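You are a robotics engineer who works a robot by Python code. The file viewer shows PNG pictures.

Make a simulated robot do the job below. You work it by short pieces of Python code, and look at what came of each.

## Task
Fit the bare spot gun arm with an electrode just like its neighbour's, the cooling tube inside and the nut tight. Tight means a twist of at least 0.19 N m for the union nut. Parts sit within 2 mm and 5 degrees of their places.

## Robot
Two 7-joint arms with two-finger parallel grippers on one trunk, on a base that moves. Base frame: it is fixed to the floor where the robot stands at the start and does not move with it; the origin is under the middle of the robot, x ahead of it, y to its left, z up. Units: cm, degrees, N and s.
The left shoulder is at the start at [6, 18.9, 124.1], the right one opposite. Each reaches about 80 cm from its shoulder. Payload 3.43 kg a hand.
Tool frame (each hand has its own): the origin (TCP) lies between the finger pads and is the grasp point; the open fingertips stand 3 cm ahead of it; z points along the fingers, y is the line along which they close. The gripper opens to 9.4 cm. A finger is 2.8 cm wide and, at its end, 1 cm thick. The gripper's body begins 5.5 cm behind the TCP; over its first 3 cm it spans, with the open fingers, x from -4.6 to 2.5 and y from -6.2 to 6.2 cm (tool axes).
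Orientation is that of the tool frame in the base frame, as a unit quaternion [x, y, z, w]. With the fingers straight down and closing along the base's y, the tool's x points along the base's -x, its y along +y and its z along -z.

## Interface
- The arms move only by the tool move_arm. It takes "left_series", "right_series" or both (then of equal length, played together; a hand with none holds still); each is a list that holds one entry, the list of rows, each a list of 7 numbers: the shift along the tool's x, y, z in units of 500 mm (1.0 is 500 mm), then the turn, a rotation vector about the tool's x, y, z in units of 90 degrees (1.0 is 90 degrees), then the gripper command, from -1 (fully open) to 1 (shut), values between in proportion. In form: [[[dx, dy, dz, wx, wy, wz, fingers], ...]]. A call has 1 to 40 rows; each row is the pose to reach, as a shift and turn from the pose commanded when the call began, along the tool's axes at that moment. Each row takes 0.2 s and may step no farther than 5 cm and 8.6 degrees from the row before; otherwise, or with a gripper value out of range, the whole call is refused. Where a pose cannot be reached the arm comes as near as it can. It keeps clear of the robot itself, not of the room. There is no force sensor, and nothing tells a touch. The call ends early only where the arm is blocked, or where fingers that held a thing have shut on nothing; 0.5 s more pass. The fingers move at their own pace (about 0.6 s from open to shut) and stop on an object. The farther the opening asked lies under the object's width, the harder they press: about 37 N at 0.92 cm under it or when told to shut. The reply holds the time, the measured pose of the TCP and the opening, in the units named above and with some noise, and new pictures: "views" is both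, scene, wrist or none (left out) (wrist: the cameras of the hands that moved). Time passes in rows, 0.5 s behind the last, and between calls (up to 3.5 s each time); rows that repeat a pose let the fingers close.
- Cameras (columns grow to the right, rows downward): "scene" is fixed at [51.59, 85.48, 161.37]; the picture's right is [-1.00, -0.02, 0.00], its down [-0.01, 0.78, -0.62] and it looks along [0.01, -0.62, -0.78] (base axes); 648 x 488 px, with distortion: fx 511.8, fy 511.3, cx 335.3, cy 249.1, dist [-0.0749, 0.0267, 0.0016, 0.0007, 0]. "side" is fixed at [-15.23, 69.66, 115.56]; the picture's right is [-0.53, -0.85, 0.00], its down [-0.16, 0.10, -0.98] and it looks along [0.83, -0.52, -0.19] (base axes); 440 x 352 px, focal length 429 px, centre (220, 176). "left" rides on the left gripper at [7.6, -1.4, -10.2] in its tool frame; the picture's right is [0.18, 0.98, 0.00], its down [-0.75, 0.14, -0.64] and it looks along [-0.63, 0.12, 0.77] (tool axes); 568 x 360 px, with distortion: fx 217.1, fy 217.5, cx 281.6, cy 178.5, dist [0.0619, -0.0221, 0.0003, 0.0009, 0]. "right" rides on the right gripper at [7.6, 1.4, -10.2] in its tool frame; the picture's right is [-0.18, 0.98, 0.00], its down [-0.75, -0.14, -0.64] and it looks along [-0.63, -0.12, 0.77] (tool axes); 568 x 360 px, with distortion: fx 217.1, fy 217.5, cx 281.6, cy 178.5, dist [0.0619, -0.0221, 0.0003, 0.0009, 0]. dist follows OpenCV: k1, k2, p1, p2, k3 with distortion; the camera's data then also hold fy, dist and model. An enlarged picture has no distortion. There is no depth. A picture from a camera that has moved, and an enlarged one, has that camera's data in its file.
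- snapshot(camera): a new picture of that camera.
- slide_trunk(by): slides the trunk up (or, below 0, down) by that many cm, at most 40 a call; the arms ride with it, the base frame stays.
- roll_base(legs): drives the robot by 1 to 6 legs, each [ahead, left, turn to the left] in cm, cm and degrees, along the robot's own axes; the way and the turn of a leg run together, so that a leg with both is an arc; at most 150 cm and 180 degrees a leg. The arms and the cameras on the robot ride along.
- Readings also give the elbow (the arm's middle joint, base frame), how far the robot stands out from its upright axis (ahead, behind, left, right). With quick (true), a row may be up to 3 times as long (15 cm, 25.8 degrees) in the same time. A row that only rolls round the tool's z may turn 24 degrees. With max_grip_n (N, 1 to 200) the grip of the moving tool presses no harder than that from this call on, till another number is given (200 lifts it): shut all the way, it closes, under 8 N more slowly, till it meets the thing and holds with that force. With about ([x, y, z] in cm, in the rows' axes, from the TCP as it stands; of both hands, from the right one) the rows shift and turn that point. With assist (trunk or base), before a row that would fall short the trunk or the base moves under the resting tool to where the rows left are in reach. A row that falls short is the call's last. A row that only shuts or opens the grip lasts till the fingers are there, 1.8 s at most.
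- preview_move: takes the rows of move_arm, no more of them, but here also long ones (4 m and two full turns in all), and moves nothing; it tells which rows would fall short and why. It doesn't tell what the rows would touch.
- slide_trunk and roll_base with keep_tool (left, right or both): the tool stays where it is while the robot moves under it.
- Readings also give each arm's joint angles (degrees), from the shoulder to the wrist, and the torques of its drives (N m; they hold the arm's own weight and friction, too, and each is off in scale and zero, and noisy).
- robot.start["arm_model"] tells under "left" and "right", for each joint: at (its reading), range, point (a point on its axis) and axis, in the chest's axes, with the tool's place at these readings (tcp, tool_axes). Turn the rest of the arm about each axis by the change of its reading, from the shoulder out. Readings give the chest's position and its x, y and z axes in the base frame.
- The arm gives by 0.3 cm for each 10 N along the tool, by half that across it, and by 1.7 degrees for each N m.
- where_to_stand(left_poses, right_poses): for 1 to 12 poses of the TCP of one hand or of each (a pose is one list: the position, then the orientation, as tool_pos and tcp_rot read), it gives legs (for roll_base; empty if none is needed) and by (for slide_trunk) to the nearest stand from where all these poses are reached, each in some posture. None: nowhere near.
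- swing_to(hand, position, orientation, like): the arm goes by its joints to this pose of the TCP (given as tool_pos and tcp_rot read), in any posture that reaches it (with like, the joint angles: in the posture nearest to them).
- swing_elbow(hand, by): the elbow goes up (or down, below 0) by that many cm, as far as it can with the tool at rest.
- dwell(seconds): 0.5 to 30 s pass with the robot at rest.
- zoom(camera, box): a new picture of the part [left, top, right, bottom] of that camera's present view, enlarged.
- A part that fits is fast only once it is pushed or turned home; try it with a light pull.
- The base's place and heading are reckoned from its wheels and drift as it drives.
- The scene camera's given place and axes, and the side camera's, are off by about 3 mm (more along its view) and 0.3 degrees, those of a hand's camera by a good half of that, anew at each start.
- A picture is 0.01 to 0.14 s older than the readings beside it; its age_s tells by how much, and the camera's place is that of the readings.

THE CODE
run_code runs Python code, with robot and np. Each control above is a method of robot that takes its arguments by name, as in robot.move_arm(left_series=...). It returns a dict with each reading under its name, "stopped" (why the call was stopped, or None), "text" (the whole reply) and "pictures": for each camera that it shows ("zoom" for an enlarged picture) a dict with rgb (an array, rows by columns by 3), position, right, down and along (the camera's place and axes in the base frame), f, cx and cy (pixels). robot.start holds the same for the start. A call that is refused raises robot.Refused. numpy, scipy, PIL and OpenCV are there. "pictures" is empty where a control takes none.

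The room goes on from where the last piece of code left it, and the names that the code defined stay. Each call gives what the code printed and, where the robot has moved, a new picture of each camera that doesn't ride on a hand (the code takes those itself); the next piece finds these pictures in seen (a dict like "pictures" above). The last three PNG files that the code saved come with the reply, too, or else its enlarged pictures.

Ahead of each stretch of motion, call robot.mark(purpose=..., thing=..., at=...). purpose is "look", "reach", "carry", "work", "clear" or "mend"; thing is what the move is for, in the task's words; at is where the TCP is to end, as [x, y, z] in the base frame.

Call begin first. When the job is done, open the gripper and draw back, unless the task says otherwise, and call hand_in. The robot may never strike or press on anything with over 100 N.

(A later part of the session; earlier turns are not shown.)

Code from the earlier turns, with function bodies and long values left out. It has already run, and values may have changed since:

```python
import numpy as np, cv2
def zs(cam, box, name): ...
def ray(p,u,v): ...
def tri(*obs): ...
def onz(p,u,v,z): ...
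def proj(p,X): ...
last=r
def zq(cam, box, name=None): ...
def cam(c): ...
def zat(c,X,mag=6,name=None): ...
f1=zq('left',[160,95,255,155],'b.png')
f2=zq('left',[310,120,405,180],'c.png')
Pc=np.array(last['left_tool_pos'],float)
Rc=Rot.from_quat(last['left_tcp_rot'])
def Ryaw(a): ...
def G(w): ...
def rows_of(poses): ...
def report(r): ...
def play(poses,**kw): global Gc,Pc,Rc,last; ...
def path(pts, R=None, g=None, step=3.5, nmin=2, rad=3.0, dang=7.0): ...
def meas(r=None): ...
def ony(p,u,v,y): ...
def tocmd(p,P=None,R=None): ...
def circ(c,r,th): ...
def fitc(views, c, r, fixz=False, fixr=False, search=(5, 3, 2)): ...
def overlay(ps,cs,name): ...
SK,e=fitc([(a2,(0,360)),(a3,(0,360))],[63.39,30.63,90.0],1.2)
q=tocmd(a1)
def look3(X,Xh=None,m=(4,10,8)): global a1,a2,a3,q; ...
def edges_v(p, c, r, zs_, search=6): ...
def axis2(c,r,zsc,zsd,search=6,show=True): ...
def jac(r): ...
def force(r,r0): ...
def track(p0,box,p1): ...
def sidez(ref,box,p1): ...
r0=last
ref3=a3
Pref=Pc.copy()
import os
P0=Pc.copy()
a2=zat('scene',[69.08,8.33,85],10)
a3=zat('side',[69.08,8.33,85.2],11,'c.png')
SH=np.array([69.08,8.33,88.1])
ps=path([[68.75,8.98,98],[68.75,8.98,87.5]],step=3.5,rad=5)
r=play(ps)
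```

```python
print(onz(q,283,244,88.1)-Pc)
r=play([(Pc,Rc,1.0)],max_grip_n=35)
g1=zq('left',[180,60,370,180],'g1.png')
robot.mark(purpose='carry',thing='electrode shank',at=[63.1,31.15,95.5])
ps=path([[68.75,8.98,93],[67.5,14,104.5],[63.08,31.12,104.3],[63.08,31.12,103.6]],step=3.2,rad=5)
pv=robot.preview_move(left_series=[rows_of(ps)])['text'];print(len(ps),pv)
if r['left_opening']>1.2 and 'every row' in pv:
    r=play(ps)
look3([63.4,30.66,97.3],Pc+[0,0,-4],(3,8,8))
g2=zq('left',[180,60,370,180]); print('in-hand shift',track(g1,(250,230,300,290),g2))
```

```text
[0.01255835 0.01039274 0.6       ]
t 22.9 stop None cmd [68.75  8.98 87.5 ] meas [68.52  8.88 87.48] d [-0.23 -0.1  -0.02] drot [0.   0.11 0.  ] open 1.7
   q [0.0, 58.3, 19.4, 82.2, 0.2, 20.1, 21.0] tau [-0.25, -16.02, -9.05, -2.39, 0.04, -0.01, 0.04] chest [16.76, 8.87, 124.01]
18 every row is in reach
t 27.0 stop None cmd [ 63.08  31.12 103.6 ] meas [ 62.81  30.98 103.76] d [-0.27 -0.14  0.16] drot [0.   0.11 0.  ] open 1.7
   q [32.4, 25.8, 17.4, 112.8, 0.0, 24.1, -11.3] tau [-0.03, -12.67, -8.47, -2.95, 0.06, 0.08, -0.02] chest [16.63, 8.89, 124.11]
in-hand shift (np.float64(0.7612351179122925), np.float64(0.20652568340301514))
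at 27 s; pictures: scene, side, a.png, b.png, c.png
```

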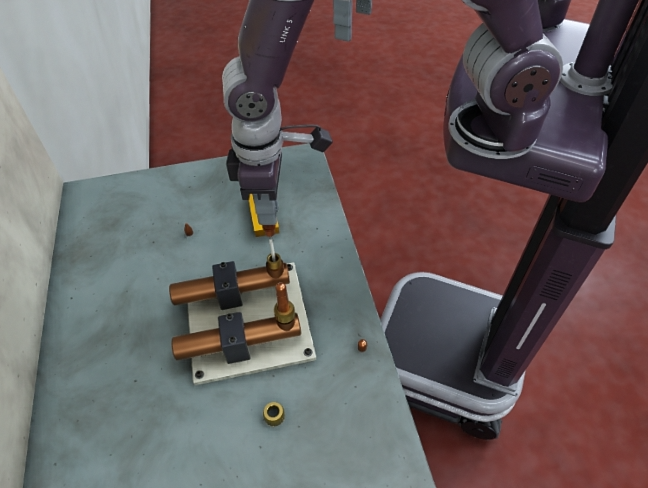

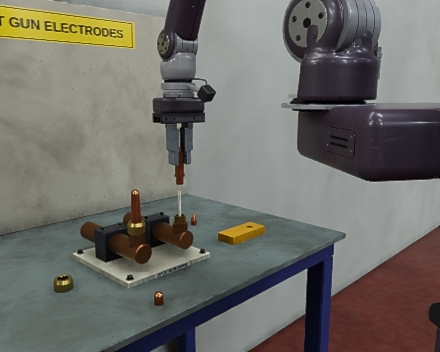

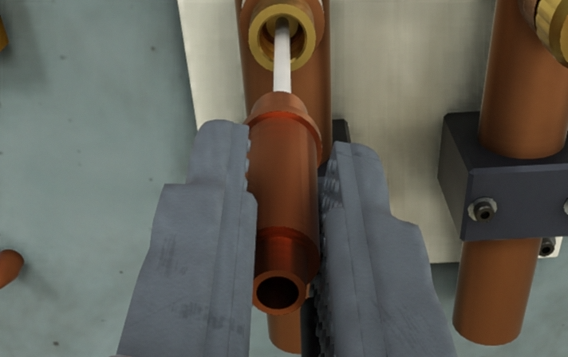

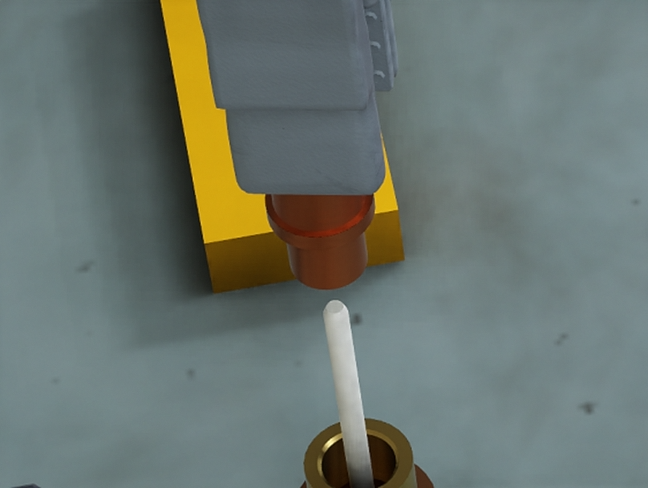

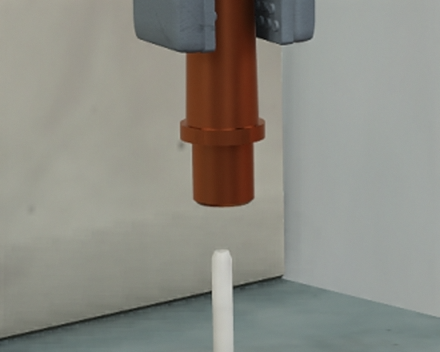

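```python
print(axis2(SK,.79,[96.9,97.0,97.1],[97,97.4,97.8],search=7))
print(edges_v(a3,SK,.92,[99,99.5,100,100.3],7)[1].round(3))
B,e=fitc([(a2,(-80,80)),(a3,(-80,80))],[SK[0]-.05,SK[1],96.7],.75,search=(6,3,2)); print(B,e)
Fl,e=fitc([(a2,(-90,90)),(a3,(-90,90))],[SK[0]-.05,SK[1],98.25],1.08,search=(4,3,2)); print(Fl,e)
overlay([a2,a3],[B,Fl],'a.png')
print(onz(q,279.5,293,Pc[2]+.6)-Pc)
print(edges_v(q,Pc,.26,[91,92,93,94,94.5],6)[1].round(3), edges_v(q,Pc,1.08,[98.2,98.4],6)[1].round(3))
print(fitc([(q,(-70,70))],[Pc[0]-.05,Pc[1],96.6],.78,fixz=True,fixr=True,search=(8,4,2)), fitc([(q,(30,150)),(q,(-150,-30))],onz(q,282,35,90),1.2,fixz=True,fixr=True,search=(3,2)))
```

```text
[[96.9, 0.034, 0.818], [97.0, 0.034, 0.818], [97.1, 0.035, 0.819]]
[[97.0, 0.084, 0.791], [97.4, 0.079, 0.802], [97.8, 0.084, 0.802]]
[-0.016 -0.086]
[[9.900e+01 8.300e-02 9.300e-01]
 [9.950e+01 9.000e-02 9.280e-01]
 [1.000e+02 8.600e-02 9.140e-01]
 [1.003e+02 9.100e-02 9.140e-01]]
[63.406 30.511 96.643  0.808] 0.22
[63.39  30.578 98.327  1.103] 0.2
[0.07898211 0.003559   0.6       ]
[[ 9.10e+01 -0.00e+00  2.74e-01]
 [ 9.20e+01 -2.00e-03  2.65e-01]
 [ 9.30e+01 -3.00e-03  2.57e-01]
 [ 9.40e+01 -1.80e-02  2.63e-01]
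 [ 9.45e+01 -8.00e-03  2.71e-01]] [[ 9.82e+01 -6.50e-02  9.90e-01]
 [ 9.84e+01 -6.90e-02  9.95e-01]]
(array([63.113, 31.062, 96.6  ,  0.78 ]), 0.22) (array([63.148, 31.134, 90.   ,  1.2  ]), 0.22)
at 27 s; pictures: a.png
```

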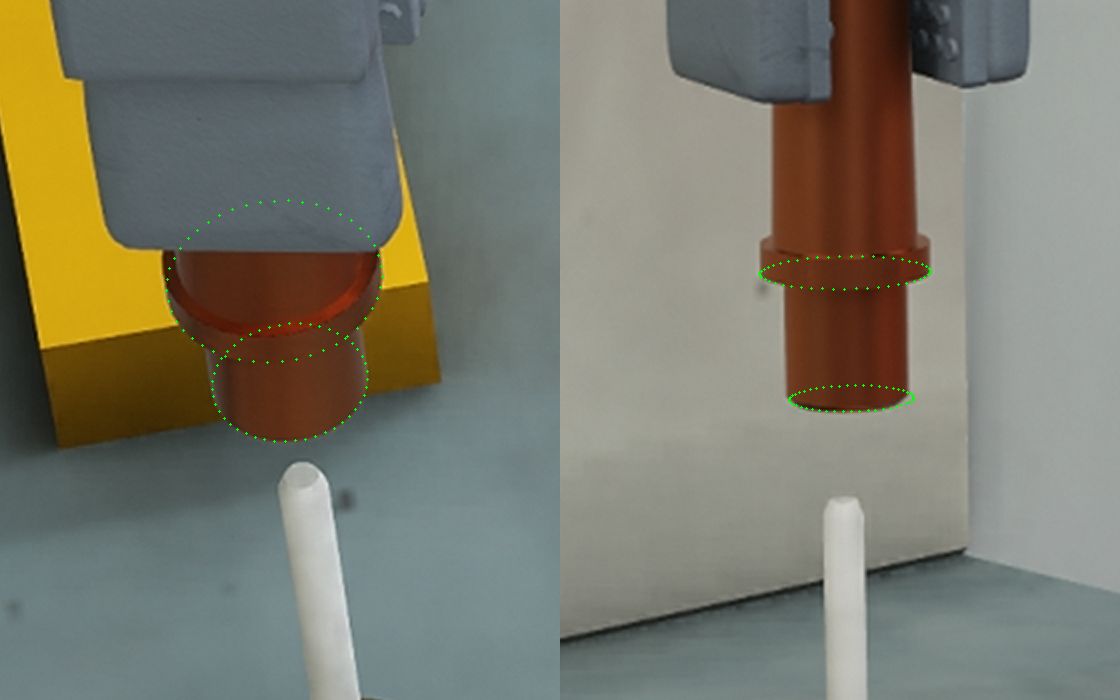

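```python
np.set_printoptions(suppress=True)
r=play(path([[63.09,31.18,102.6]],step=0.8))
look3([63.4,30.66,96.5],Pc+[0,0,-4],(3,8,8))
zb=96.6+Pc[2]-103.6
off=axis2(SK,.8,zb+np.array([.2,.3,.4]),zb+np.array([.4,.8,1.2]),search=7); print(off)
r0=last
if np.linalg.norm(off)<0.09:
    r=play(path([[Pc[0]-off[0]*.5,Pc[1]-off[1]*.5,101.3]],step=0.7)); print('F',force(r,r0))
    look3([63.4,30.66,95],Pc+[0,0,-4],(3,8,8)); zb=96.6+Pc[2]-103.6
    off=axis2(SK,.8,zb+np.array([.2,.3,.4]),zb+np.array([.4,.8,1.2]),search=7); print(off)
```

```text
t 27.8 stop None cmd [ 63.09  31.18 102.6 ] meas [ 62.98  31.18 102.92] d [-0.11  0.    0.32] drot [-0.11  0.   -0.11] open 1.7
   q [32.6, 27.1, 18.0, 112.2, 0.0, 22.7, -11.5] tau [-0.07, -12.7, -8.5, -2.64, 0.03, 0.02, 0.03] chest [16.62, 8.9, 124.11]
[[95.8, -0.072, 0.78], [95.9, -0.074, 0.776], [96.0, -0.075, 0.773]]
[[96.0, -0.065, 0.792], [96.4, -0.07, 0.803], [96.8, -0.075, 0.792]]
[0.066 0.046]
t 28.9 stop None cmd [ 63.06  31.16 101.3 ] meas [ 62.94  31.11 101.47] d [-0.12 -0.05  0.17] drot [ 0.    0.   -0.11] open 1.7
   q [32.5, 28.9, 19.1, 111.5, 0.0, 20.5, -11.4] tau [0.01, -12.73, -8.26, -2.68, 0.1, 0.06, -0.02] chest [16.63, 8.9, 124.11]
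F [-0.  -0.6 -0.2]
[[94.5, -0.0, 0.798], [94.6, -0.001, 0.797], [94.7, -0.0, 0.798]]
[[94.7, 0.005, 0.795], [95.1, 0.012, 0.793], [95.5, 0.008, 0.782]]
[ 0.002 -0.01 ]
at 29 s; pictures: scene, side, a.png, b.png, c.png
```

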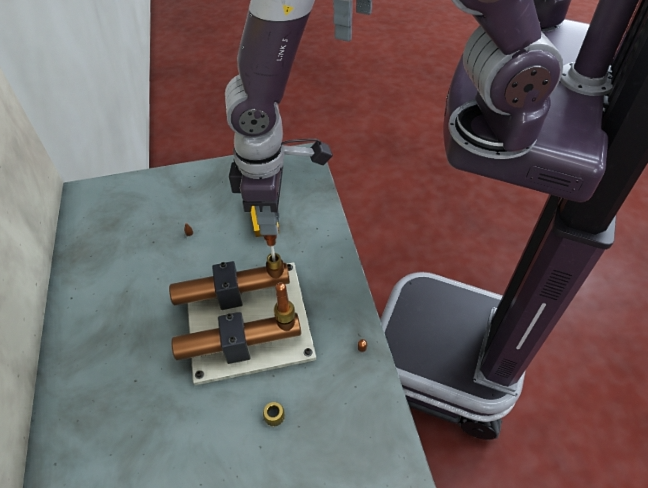

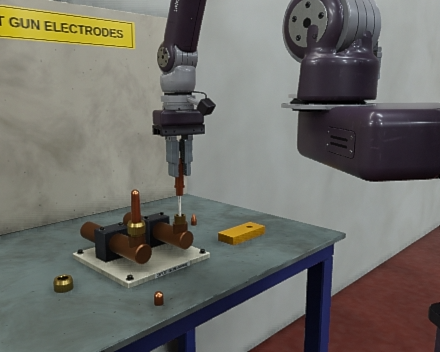

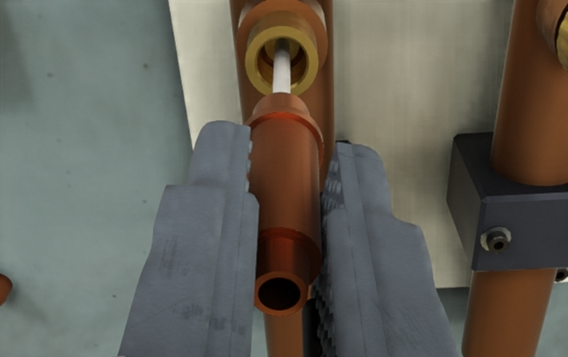

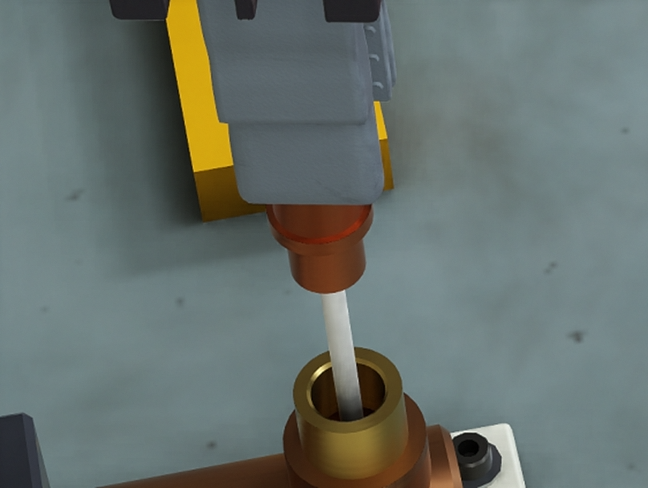

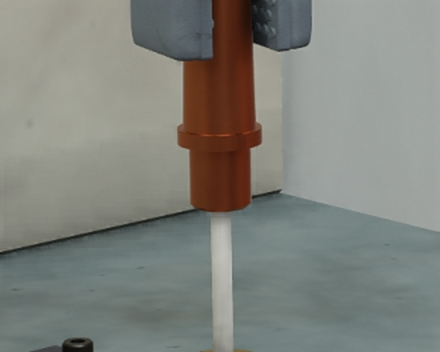

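```python
r=play(path([[63.07,31.18,97.3]],step=1.3)); print('F',force(r,r0))
look3([63.4,30.66,92],Pc+[0,0,-4],(3,8,8)); zb=96.6+Pc[2]-103.6
off=axis2(SK,.8,zb+np.array([.3,.4,.5,.6]),zb+np.array([.4,.8,1.2]),search=5); print(off)
Fl,e=fitc([(a2,(-90,90)),(a3,(-90,90))],[SK[0],SK[1],zb+1.72],1.1,search=(4,3,2)); print(Fl,e)
r0=last; ref3=a3; Pref=Pc.copy()
if np.linalg.norm(off)<0.07:
    r=play(path([[Pc[0]-off[0]*.5,Pc[1]-off[1]*.5,96.3]],step=0.6)); print('F',force(r,r0))
    look3([63.4,30.66,92],Pc+[0,0,-4],(3,8,8))
```

```text
t 30.2 stop None cmd [63.07 31.18 97.3 ] meas [62.92 31.19 97.56] d [-0.15  0.01  0.26] drot [-0.11  0.11 -0.11] open 1.7
   q [32.6, 34.5, 21.5, 108.5, 0.0, 15.6, -11.5] tau [-0.12, -13.85, -8.56, -2.03, -0.01, -0.06, 0.03] chest [16.64, 8.9, 124.11]
F [-0.3  0.3  0.8]
[[90.6, -0.101, 0.791], [90.7, -0.102, 0.792], [90.8, -0.103, 0.793], [90.9, -0.0, 0.909]]
[[90.7, -0.104, 0.801], [91.1, -0.097, 0.8], [91.5, -0.102, 0.787]]
[0.088 0.071]
[63.535 30.72  92.043  1.098] 0.2
at 30 s; pictures: scene, side, a.png, b.png, c.png
```

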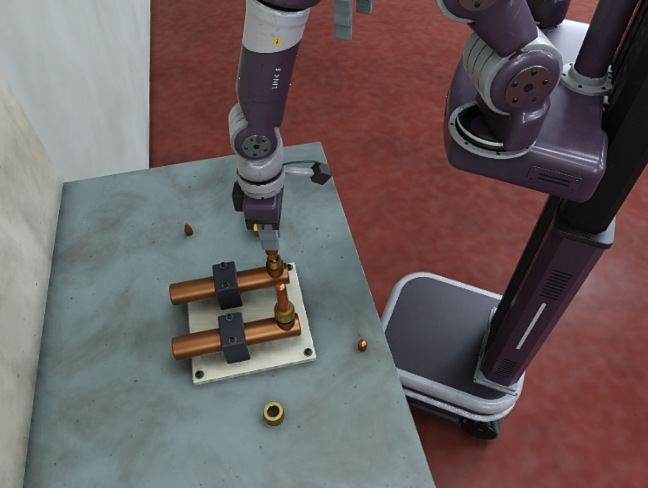

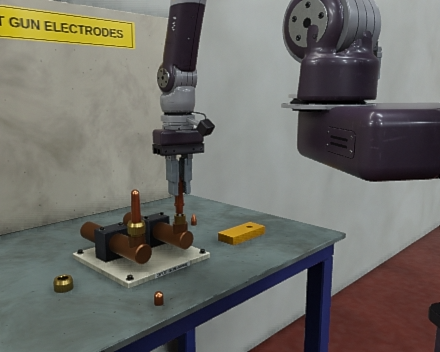

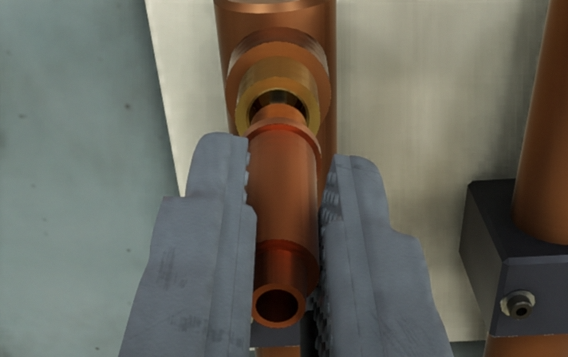

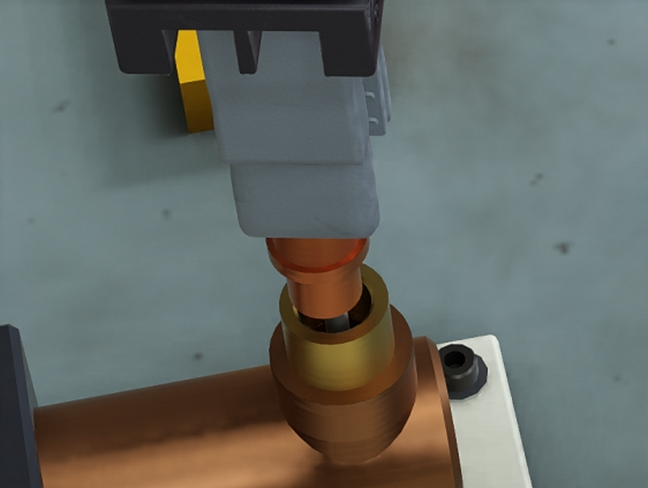

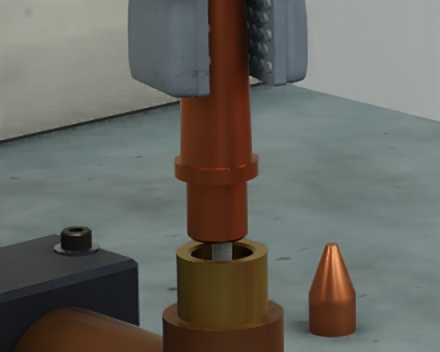

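```python
T=np.array([Pc[0]-.08,Pc[1]-.055])
r=play([(np.r_[T,z],Rc,1.0) for z in (97.22,97.05,96.85,96.6,96.3)]); print('F',force(r,r0))
look3([63.4,30.66,92],Pc+[0,0,-4],(3,8,8))
print('fingers',sidez(ref3,(120,50,175,105),a3),'flange',sidez(ref3,(170,150,265,195),a3),Pc-Pref)
Fl,e=fitc([(a2,(-90,90)),(a3,(-90,90))],[SK[0],SK[1],91.04],1.1,search=(4,3,2)); print(Fl,e)
```

```text
t 31.5 stop None cmd [62.99 31.12 96.3 ] meas [62.82 31.1  96.46] d [-0.17 -0.02  0.16] drot [ 0.    0.11 -0.11] open 1.7
   q [32.4, 36.0, 22.3, 107.8, -0.2, 14.0, -11.1] tau [-0.25, -14.02, -8.14, -1.75, 0.06, -0.03, 0.06] chest [16.65, 8.91, 124.11]
F [-0.1 -0.9 -0.5]
fingers [-0.039 -0.083 -0.03 ] flange [-0.059 -0.119 -1.098] [-0.08  -0.055 -1.   ]
[63.401 30.647 90.975  1.11 ] 0.29
at 32 s; pictures: scene, side, a.png, b.png, c.png
```

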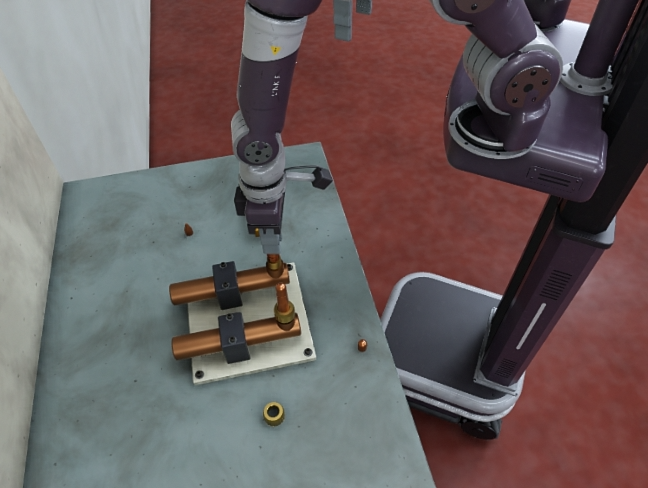

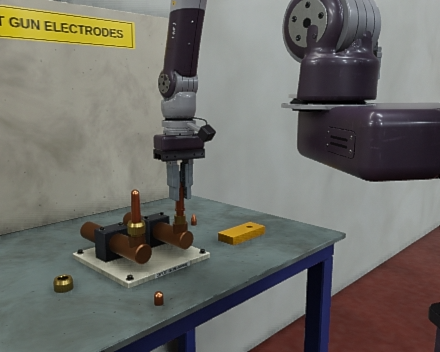

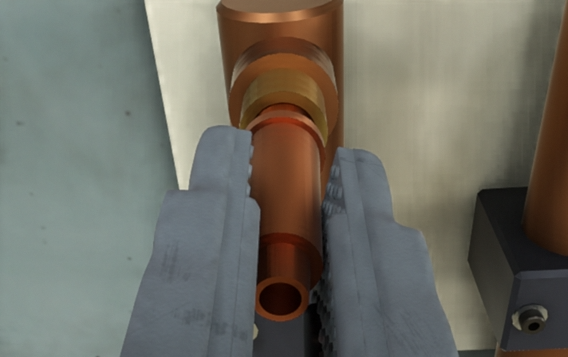

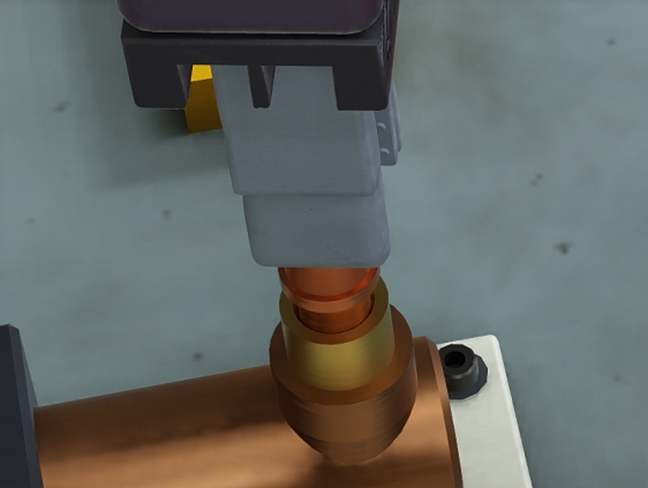

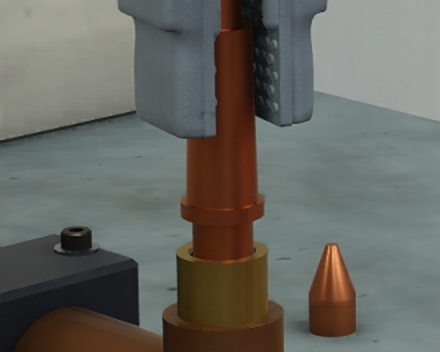

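```python
r0=last; ref3=a3; Pref=Pc.copy()
robot.mark(purpose='work',thing='electrode shank',at=[62.99,31.12,95.3])
r=play(path([[62.99,31.12,94.7]],step=0.55)); print('F',force(r,r0))
look3([63.4,30.66,92],Pc+[0,0,-2],(3,8,8))
print('fingers',sidez(ref3,(115,5,320,145),a3) ,'flange',sidez(ref3,(175,175,270,212),a3),Pc-Pref)
Fl,e=fitc([(a2,(-90,90)),(a3,(-90,90))],[SK[0],SK[1],90.0],1.1,search=(3,2)); print(Fl,e)
```

```text
t 32.8 stop None cmd [62.99 31.12 94.7 ] meas [62.86 31.15 95.51] d [-0.13  0.03  0.81] drot [ 0.11 -0.11  0.  ] open 1.7
   q [32.5, 37.6, 22.9, 106.8, -0.1, 12.6, -11.3] tau [-0.94, -6.81, -3.47, -0.43, -0.02, -0.23, 0.09] chest [16.62, 8.91, 124.16]
F [  1.2  -0.1 -21. ]
fingers [-0.004 -0.009 -1.018] flange [-0.002 -0.004 -1.001] [ 0.    -0.005 -1.6  ]
[63.399 30.614 89.951  1.092] 0.66
at 33 s; pictures: scene, side, a.png, b.png, c.png
```

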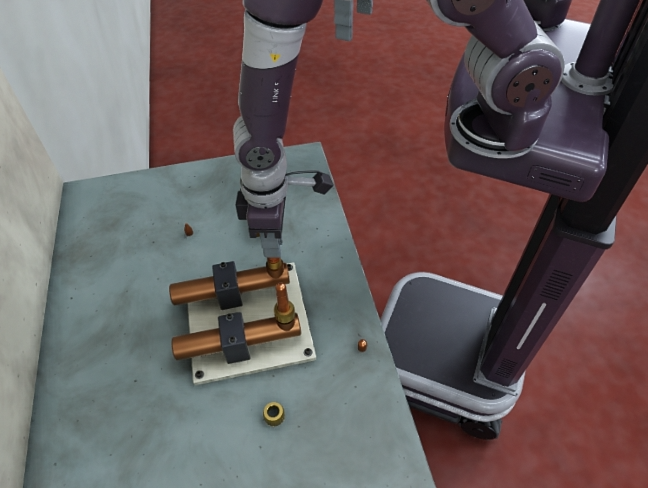

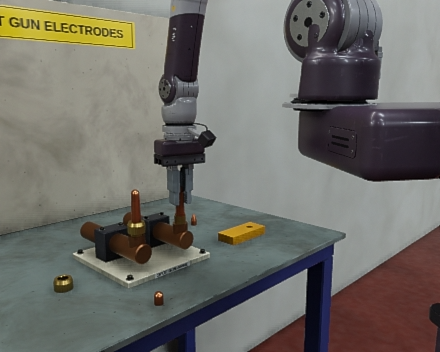

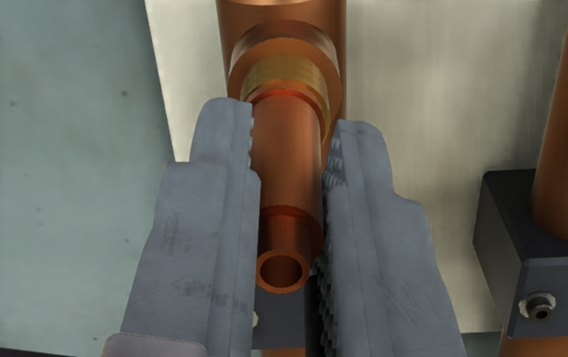

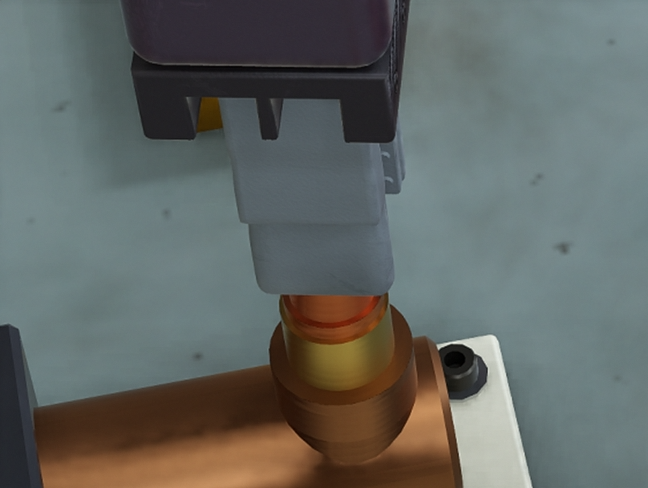

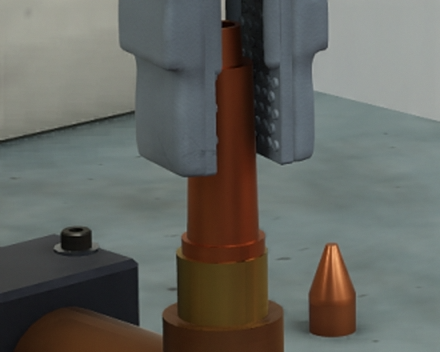

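```python
n2=zat('scene',[62,55.35,81.5],10); n3=zat('side',[62,55.35,81.5],8)
NT,e=fitc([(n2,(0,360)),(n3,(0,360))],[62,55.35,82.18],1.55); print('nut top',NT,e)
print(fitc([(n2,(-70,70)),(n3,(-80,80))],[62,55.35,80.0],1.8))
print(edges_v(n3,NT,1.85,[80.4,80.8,81.2])[1])
robot.mark(purpose='clear',thing='electrode shank',at=[63,31.1,101])
P0=np.array([62.99,31.12,95.25])
ps=[(P0-[0,0,.1],Rc,1.0),(P0,Rc,G(3.2)),(P0+[0,0,.05],Rc,G(4.5))]+[(P0+[0,0,z],Rc,G(5.6)) for z in (.6,2.2,4.2,5.6)]
r=play(ps)
look3([63.4,30.66,93],[63,31.1,94],(4,8,8))
print(axis2(SK,.87,[92,92.5,93],[92,93,94,94.8]))
robot.mark(purpose='reach',thing='union nut',at=[61.75,55.7,83.2])
ps=path([[63,31.1,103.5],[61.75,55.7,103],[61.75,55.7,86.5]],Ryaw(176),step=3.5,rad=5,dang=12)
# even turn, so that no row exceeds the limit
n=len(ps); w=np.minimum(np.minimum(np.arange(1,n+1),np.arange(n,0,-1)),1.7); w=np.cumsum(w)/w.sum()
ps=[(P,Ryaw(176*e),g) for (P,_,g),e in zip(ps,w)]
pv=robot.preview_move(left_series=[rows_of(ps)])['text'];print(len(ps),np.diff(w).max()*176,pv)
print([np.round(p[0],1).tolist() for p in ps])
```

```text
nut top [61.999 55.373 82.2    1.505] 0.26
(array([62.042, 55.342, 80.106,  1.762]), 0.34)
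[[80.4        -0.05544107  1.82014712]
 [80.8         0.0213051   1.74347452]
 [81.2         0.00745033  1.7488884 ]]
t 34.8 stop None cmd [ 62.99  31.12 100.85] meas [ 62.8   31.14 100.92] d [-0.19  0.02  0.07] drot [ 0.11  0.   -0.11] open 5.59
   q [32.4, 29.1, 20.1, 111.1, 0.0, 19.6, -11.3] tau [0.29, -11.77, -8.21, -2.79, 0.11, 0.08, -0.03] chest [16.66, 8.83, 124.28]
[[92.0, 0.004, 0.911], [92.5, 0.006, 0.9], [93.0, 0.005, 0.888]]
[[92.0, 0.031, 0.904], [93.0, 0.047, 0.878], [94.0, 0.026, 0.862], [94.8, 0.042, 0.834]]
[ 0.004 -0.043]
24 7.593908629441637 every row is in reach
[[63.0, 31.1, 101.0], [63.0, 31.1, 101.5], [63.0, 31.2, 102.4], [62.9, 32.1, 103.1], [62.9, 33.6, 103.3], [62.8, 35.3, 103.4], [62.7, 37.3, 103.4], [62.6, 39.6, 103.3], [62.4, 42.0, 103.3], [62.3, 44.5, 103.2], [62.2, 47.1, 103.2], [62.0, 49.8, 103.1], [61.9, 52.5, 102.9], [61.8, 54.7, 101.5], [61.8, 55.6, 99.2], [61.8, 55.7, 96.8], [61.8, 55.7, 94.5], [61.8, 55.7, 92.5], [61.8, 55.7, 90.7], [61.8, 55.7, 89.3], [61.8, 55.7, 88.1], [61.8, 55.7, 87.2], [61.8, 55.7, 86.7], [61.8, 55.7, 86.5]]
at 35 s; pictures: scene, side, a.png, b.png, c.png
```

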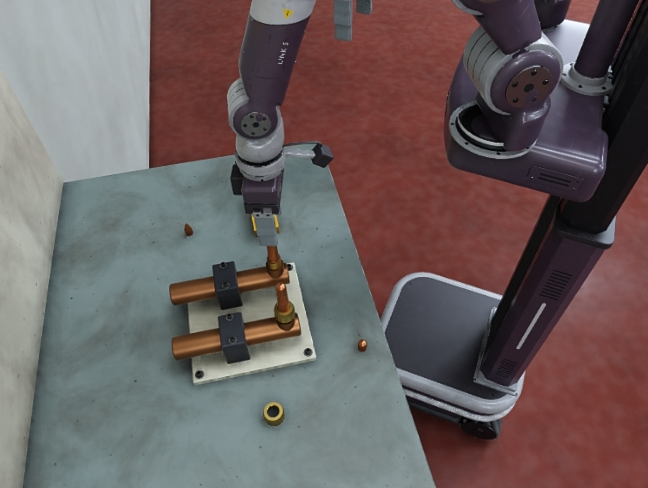

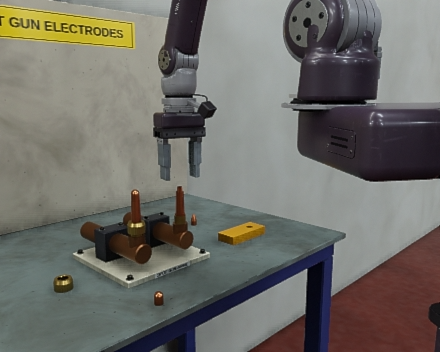

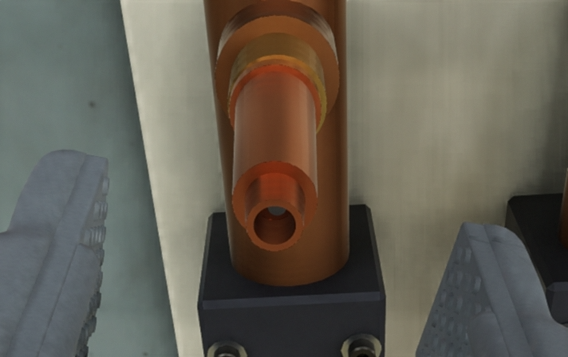

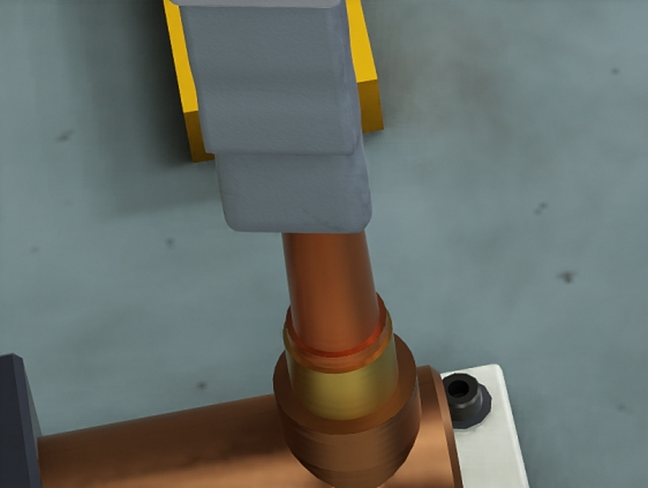

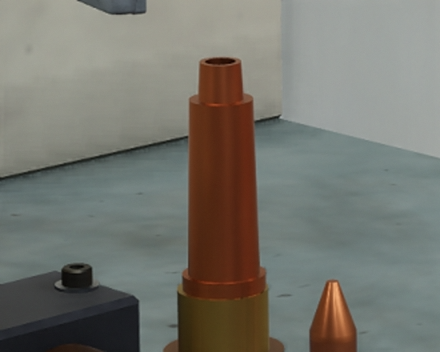

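```python
r=play(ps)
look3([62,55.35,83],[61.75,55.7,82.5],(3,6,6))
u=proj(q,[61.75,55.7,82.2])[0]; print(u)
```

```text
t 40.0 stop None cmd [61.75 55.7  86.5 ] meas [61.66 55.81 86.62] d [-0.09  0.11  0.12] drot [-0.   -0.   -0.01] open 5.59
   q [65.0, 64.1, 16.5, 74.2, 0.1, 25.1, 132.1] tau [-0.43, -17.23, -8.84, -2.43, 0.09, -0.08, 0.01] chest [16.64, 9.18, 124.11]
[281.61850545 178.31530311]
at 40 s; pictures: scene, side, a.png, b.png, c.png
```

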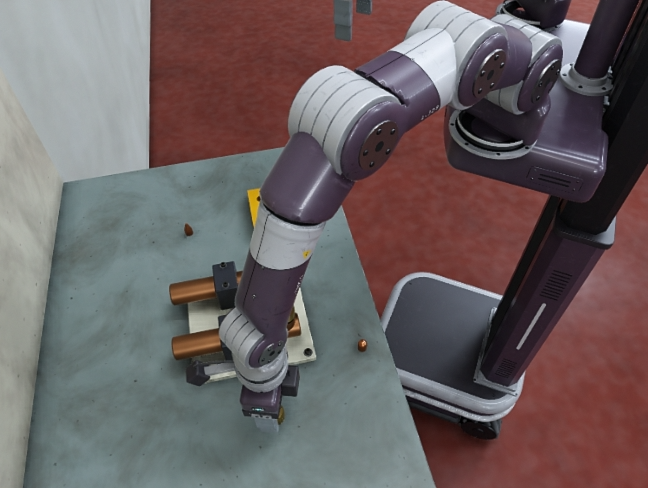

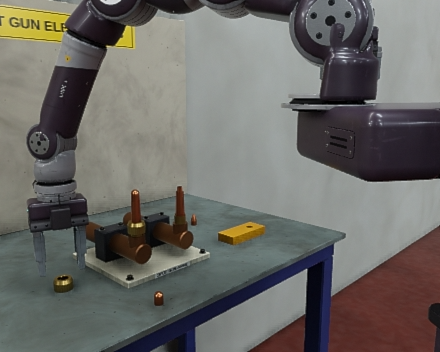

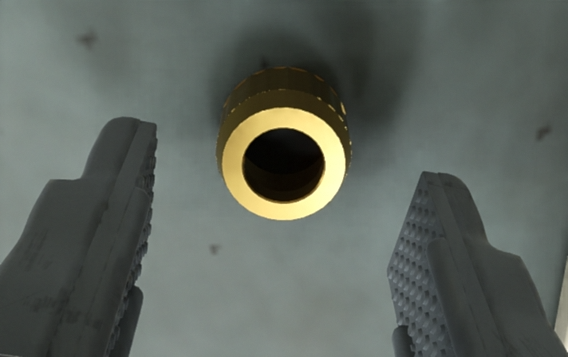

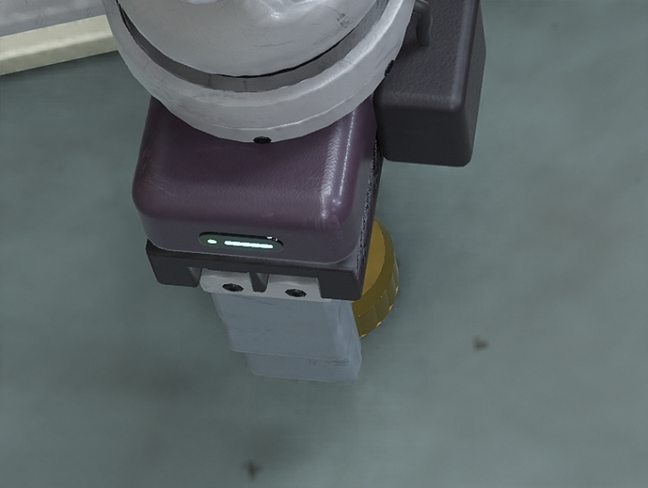

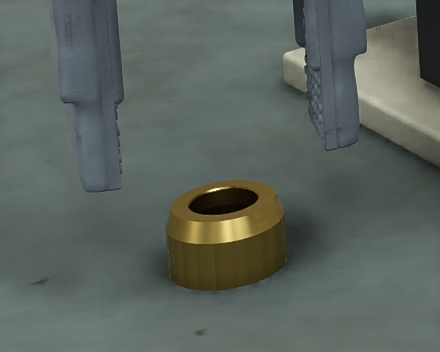

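```python
Nh,e=fitc([(q,(0,360))],onz(q,284,163,82.2),1.5,fixr=True); print(Nh,e,Nh[:3]-Pc)
Nh2,e=fitc([(q,(0,360))],onz(q,284,163,82.2),1.5,fixz=True); print(Nh2,e)
print('hole',fitc([(q,(0,360))],Nh[:3],1.0,fixz=True))
tl=lambda X:Rc.inv().apply(X-Pc).round(3)
for z in (2.9,3,3.1): print(z,[tl(onz(q,*uv,Pc[2]-z)) for uv in [(422,172),(387,268),(156,124)]])
qq=tocmd(f2); qq1=tocmd(f1)
for z in (2.9,3,3.1): print(z,[tl(onz(qq,*uv,Pc[2]-z)) for uv in [(273,93),(187,283)]],[tl(onz(qq1,*uv,Pc[2]-z)) for uv in [(282,81),(289,311)]])
for z in (83.5,83.6): print([onz(a2,*uv,z).round(2) for uv in [(249,376),(360,381)]],[onz(a3,*uv,z).round(2) for uv in [(121,189),(326,151),(309,116)]])
```

```text
[62.011 55.691 82.1    1.5  ] 0.12 [ 0.261 -0.009 -4.4  ]
[62.062 55.697 82.2    1.49 ] 0.12
hole (array([62.009, 55.694, 82.1  ,  1.011]), 0.18)
2.9 [array([1.46 , 2.873, 2.9  ]), array([-1.189,  2.853,  2.9  ]), array([ 1.498, -2.943,  2.9  ])]
3 [array([1.413, 2.905, 3.   ]), array([-1.257,  2.886,  3.   ]), array([ 1.451, -2.955,  3.   ])]
3.1 [array([1.366, 2.938, 3.1  ]), array([-1.325,  2.918,  3.1  ]), array([ 1.404, -2.967,  3.1  ])]
2.9 [array([1.458, 4.785, 2.9  ]), array([-1.264,  4.784,  2.9  ])] [array([ 1.529, -4.849,  2.9  ]), array([-1.287, -4.851,  2.9  ])]
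3 [array([1.411, 4.832, 3.   ]), array([-1.333,  4.831,  3.   ])] [array([ 1.482, -4.876,  3.   ]), array([-1.355, -4.878,  3.   ])]
3.1 [array([1.363, 4.879, 3.1  ]), array([-1.401,  4.878,  3.1  ])] [array([ 1.436, -4.903,  3.1  ]), array([-1.424, -4.904,  3.1  ])]
[array([63.6 , 59.14, 83.5 ]), array([60.71, 59.22, 83.5 ])] [array([61.39, 58.26, 83.5 ]), array([60.99, 52.42, 83.5 ]), array([64.03, 52.18, 83.5 ])]
[array([63.59, 59.18, 83.6 ]), array([60.7 , 59.26, 83.6 ])] [array([61.15, 58.29, 83.6 ]), array([60.75, 52.47, 83.6 ]), array([63.79, 52.23, 83.6 ])]
at 40 s; pictures: none, as the robot has not moved
```

```python
CP=np.array([7.59,-1.347,-10.15])
r=play(path([[61.92,55.68,83.15]],g=G(4.8),step=1.5))
look3([62,55.35,82],Pc+[0,0,-1.5],(3,6,6))
Nh,e=fitc([(q,(0,360))],[Pc[0],Pc[1],82.1],1.5,fixr=True,search=(9,5,3,2)); print(Nh,e,Nh[:3]-Pc)
```

```text
t 41.2 stop None cmd [61.92 55.68 83.15] meas [61.74 55.73 83.21] d [-0.18  0.05  0.06] drot [-0.22  0.24  0.22] open 4.81
   q [65.0, 70.1, 16.2, 69.4, 0.0, 24.5, 132.2] tau [0.33, -17.43, -8.72, -2.44, 0.08, -0.09, -0.02] chest [16.65, 9.18, 124.11]
[62.032 55.66  82.088  1.5  ] 0.2 [ 0.112 -0.02  -1.062]
at 41 s; pictures: scene, side, a.png, b.png, c.png
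```

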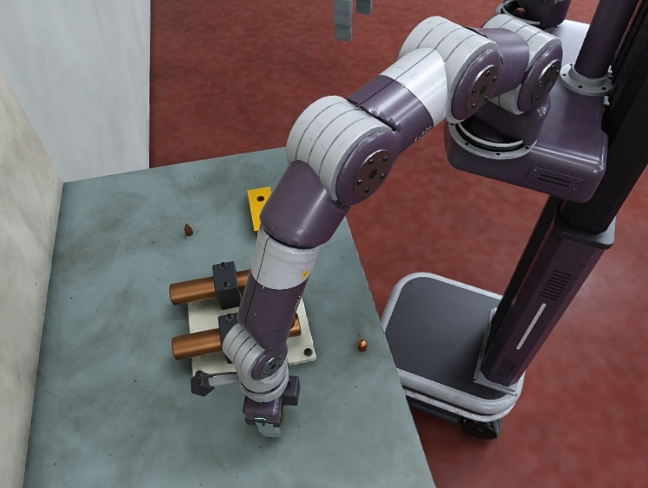

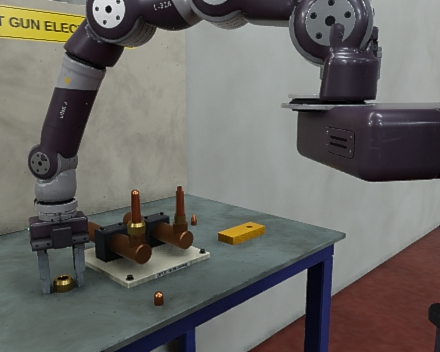

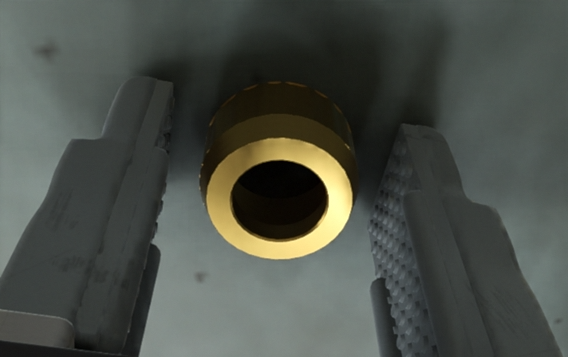

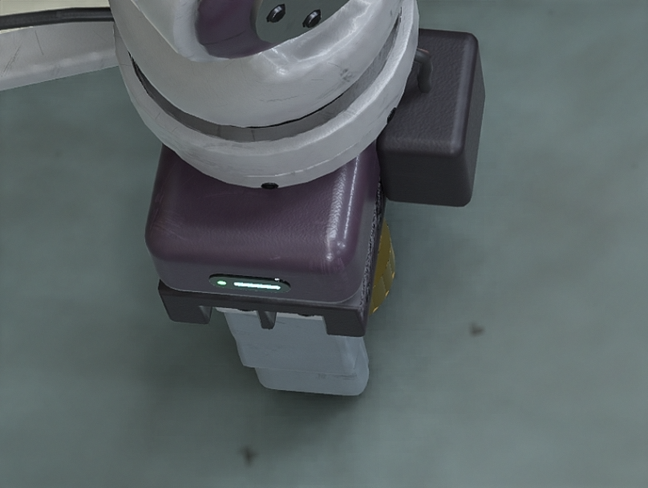

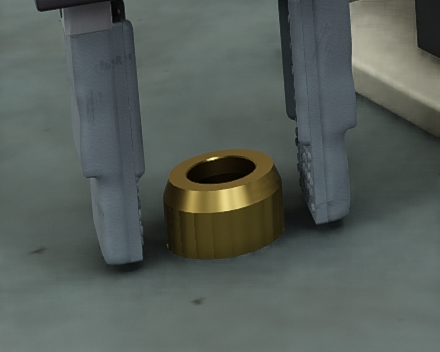

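```python
P0=np.array([62.0,55.67,83.15])
r=play([(P0,Rc,G(4.2)),(P0,Rc,1.0)],max_grip_n=30)
def nut_in_hand():
    global qn
    qn=tocmd(zq('left',[180,60,370,180],'n.png'))
    N,e=fitc([(qn,(-50,50)),(qn,(130,230)),(qn,(0,360))],Pc+[0,0,-1.06],1.5,fixr=True,search=(9,5,3,2)); print('nut in hand',tl(N[:3]),e); return N
N=nut_in_hand()
robot.mark(purpose='carry',thing='union nut',at=[63.05,31.13,92.5])
ps=path([[62.0,55.67,103],[63.05,31.15,103],[63.05,31.15,100.0]],step=3.8,rad=6)
pv=robot.preview_move(left_series=[rows_of(ps)])['text'];print(len(ps),pv)
if r['left_opening']>3 and 'every row' in pv:
    r=play(ps)
look3([63.4,30.66,97],Pc+[0,0,-3],(3,8,8))
N=nut_in_hand()
```

```text
t 42.5 stop None cmd [62.   55.67 83.15] meas [61.94 55.65 83.23] d [-0.06 -0.02  0.08] drot [0.12 0.11 0.1 ] open 3.3
   q [64.8, 70.1, 16.2, 69.3, -0.3, 24.3, 132.7] tau [-0.5, -17.02, -8.48, -2.29, 0.01, -0.01, 0.03] chest [16.63, 9.17, 124.11]
nut in hand [ 0.004 -0.029  1.072] 0.19
19 every row is in reach
t 46.6 stop None cmd [ 63.05  31.15 100.  ] meas [ 63.    30.96 100.03] d [-0.05 -0.19  0.03] drot [ 0.    0.11 -0.01] open 3.3
   q [32.3, 30.6, 20.6, 110.3, -0.3, 18.5, 165.1] tau [-0.05, -13.27, -8.1, -2.16, 0.09, -0.08, -0.05] chest [16.77, 8.9, 124.25]
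nut in hand [ 0.005 -0.026  1.073] 0.21
at 47 s; pictures: scene, side, b.png, c.png, n.png
```

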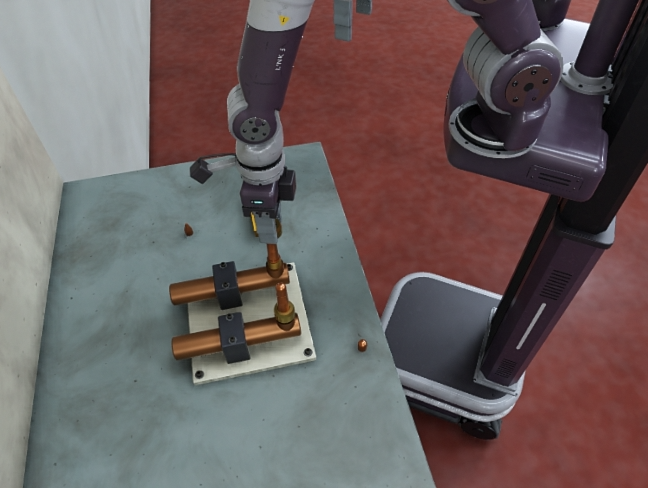

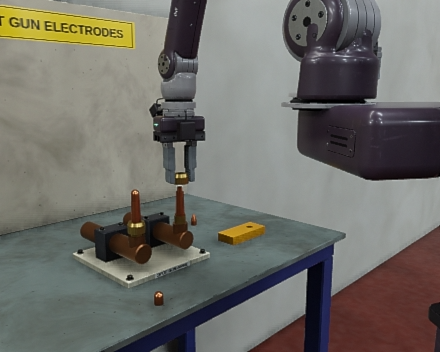

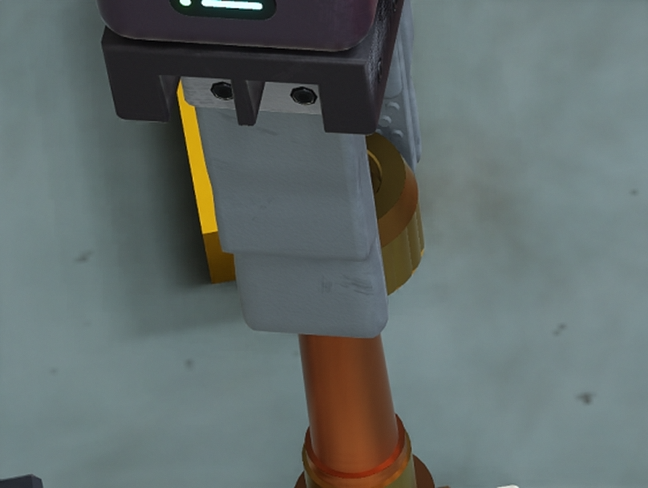

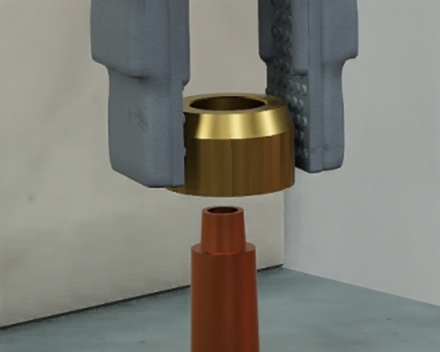

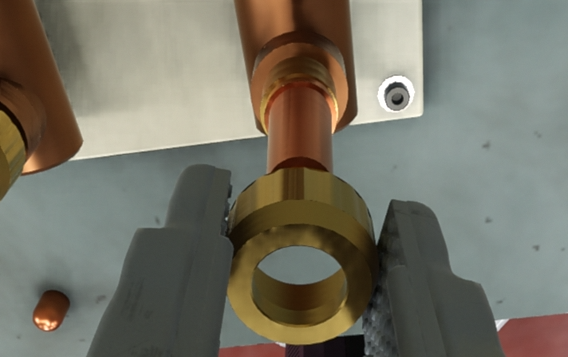

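```python
def arcs_ok(p,c,r,a):
    az=np.arctan2(p['position'][1]-c[1],p['position'][0]-c[0]); return proj(p,circ(c,r,az+np.radians(np.array(a,float)))).round()
print(arcs_ok(a2,[63.4,30.5,99],1.5,[60,90,140]))
NN,e=fitc([(a2,(65,140)),(a3,(-60,240))],[63.42,30.48,99.05],1.5,fixr=True,search=(7,4,2)); print(NN,e,NN[:2]-SK[:2])
Nb,e=fitc([(a2,(55,90)),(a3,(-40,90))],NN[:3]-[0,0,2.1],1.76,fixr=True,search=(3,2)); print(Nb,e)
overlay([a2,a3],[NN,Nb],'a.png')
print(edges_v(qn,Pc,.9,[91,92,93],9))
```

```text
[[383. 193.]
 [389. 164.]
 [356. 127.]]
[63.62  30.318 98.864  1.5  ] 0.36 [ 0.21  -0.343]
[63.614 30.352 96.757  1.76 ] 0.19
(array([-0.10563101,  0.9944054 ,  0.        ]), array([[91.        ,  0.04934267,  0.9553236 ],
       [92.        ,  0.05603856,  0.93304838],
       [93.        , -0.08409091,  0.7883383 ]]))
at 47 s; pictures: a.png
```

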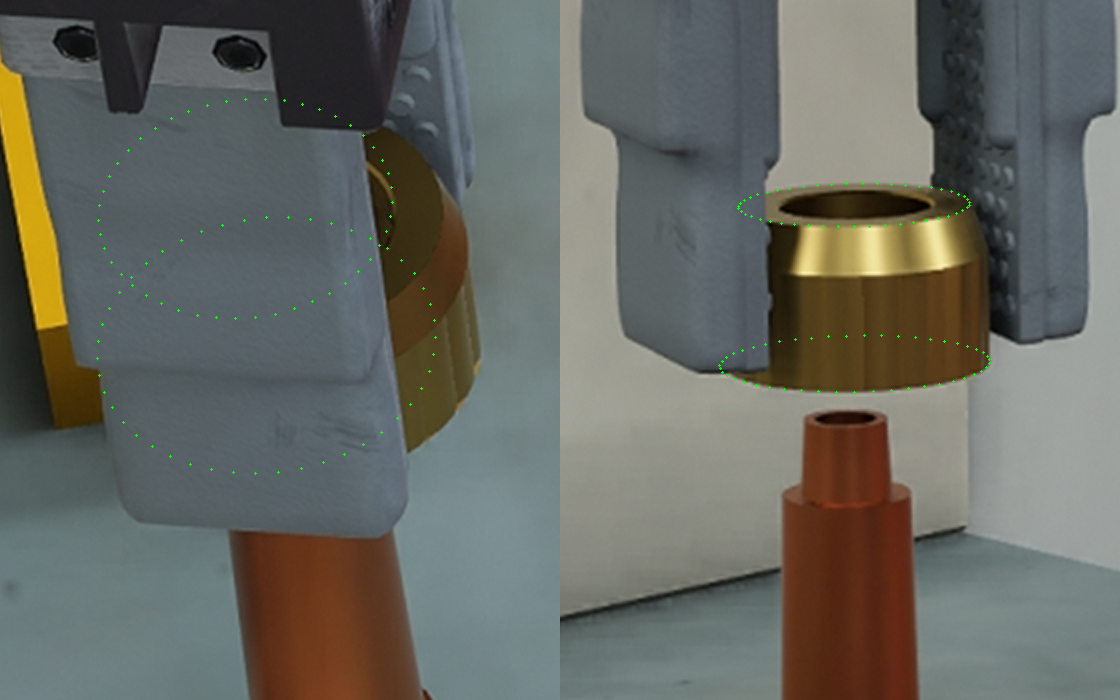

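```python
NN,e=fitc([(a2,(55,140)),(a3,(-40,220))],[63.15,30.6,99.0],1.5,fixr=True,search=(5,3,2)); print(NN,e,NN[:2]-SK[:2])
Nb,e=fitc([(a2,(50,90)),(a3,(-35,90))],NN[:3]-[0,0,2.1],1.76,fixr=True,search=(3,2)); print(Nb,e)
overlay([a2,a3],[NN,Nb,[*SK[:2],96.07,.5],SK],'a.png')
S2,e=fitc([(qn,(-80,80))],[Pc[0]+.2,Pc[1]+.05,88.2],1.6,fixz=True,fixr=True,search=(6,3,2)); print(S2,e,S2[:2]-Pc[:2])
overlay([qn],[S2,N],'b.png')
```

```text
[63.06  30.574 98.982  1.5  ] 0.22 [-0.35  -0.087]
[63.132 30.595 96.877  1.76 ] 0.32
[63.367 31.273 88.2    1.6  ] 0.19 [0.317 0.123]
at 47 s; pictures: a.png, b.png
```

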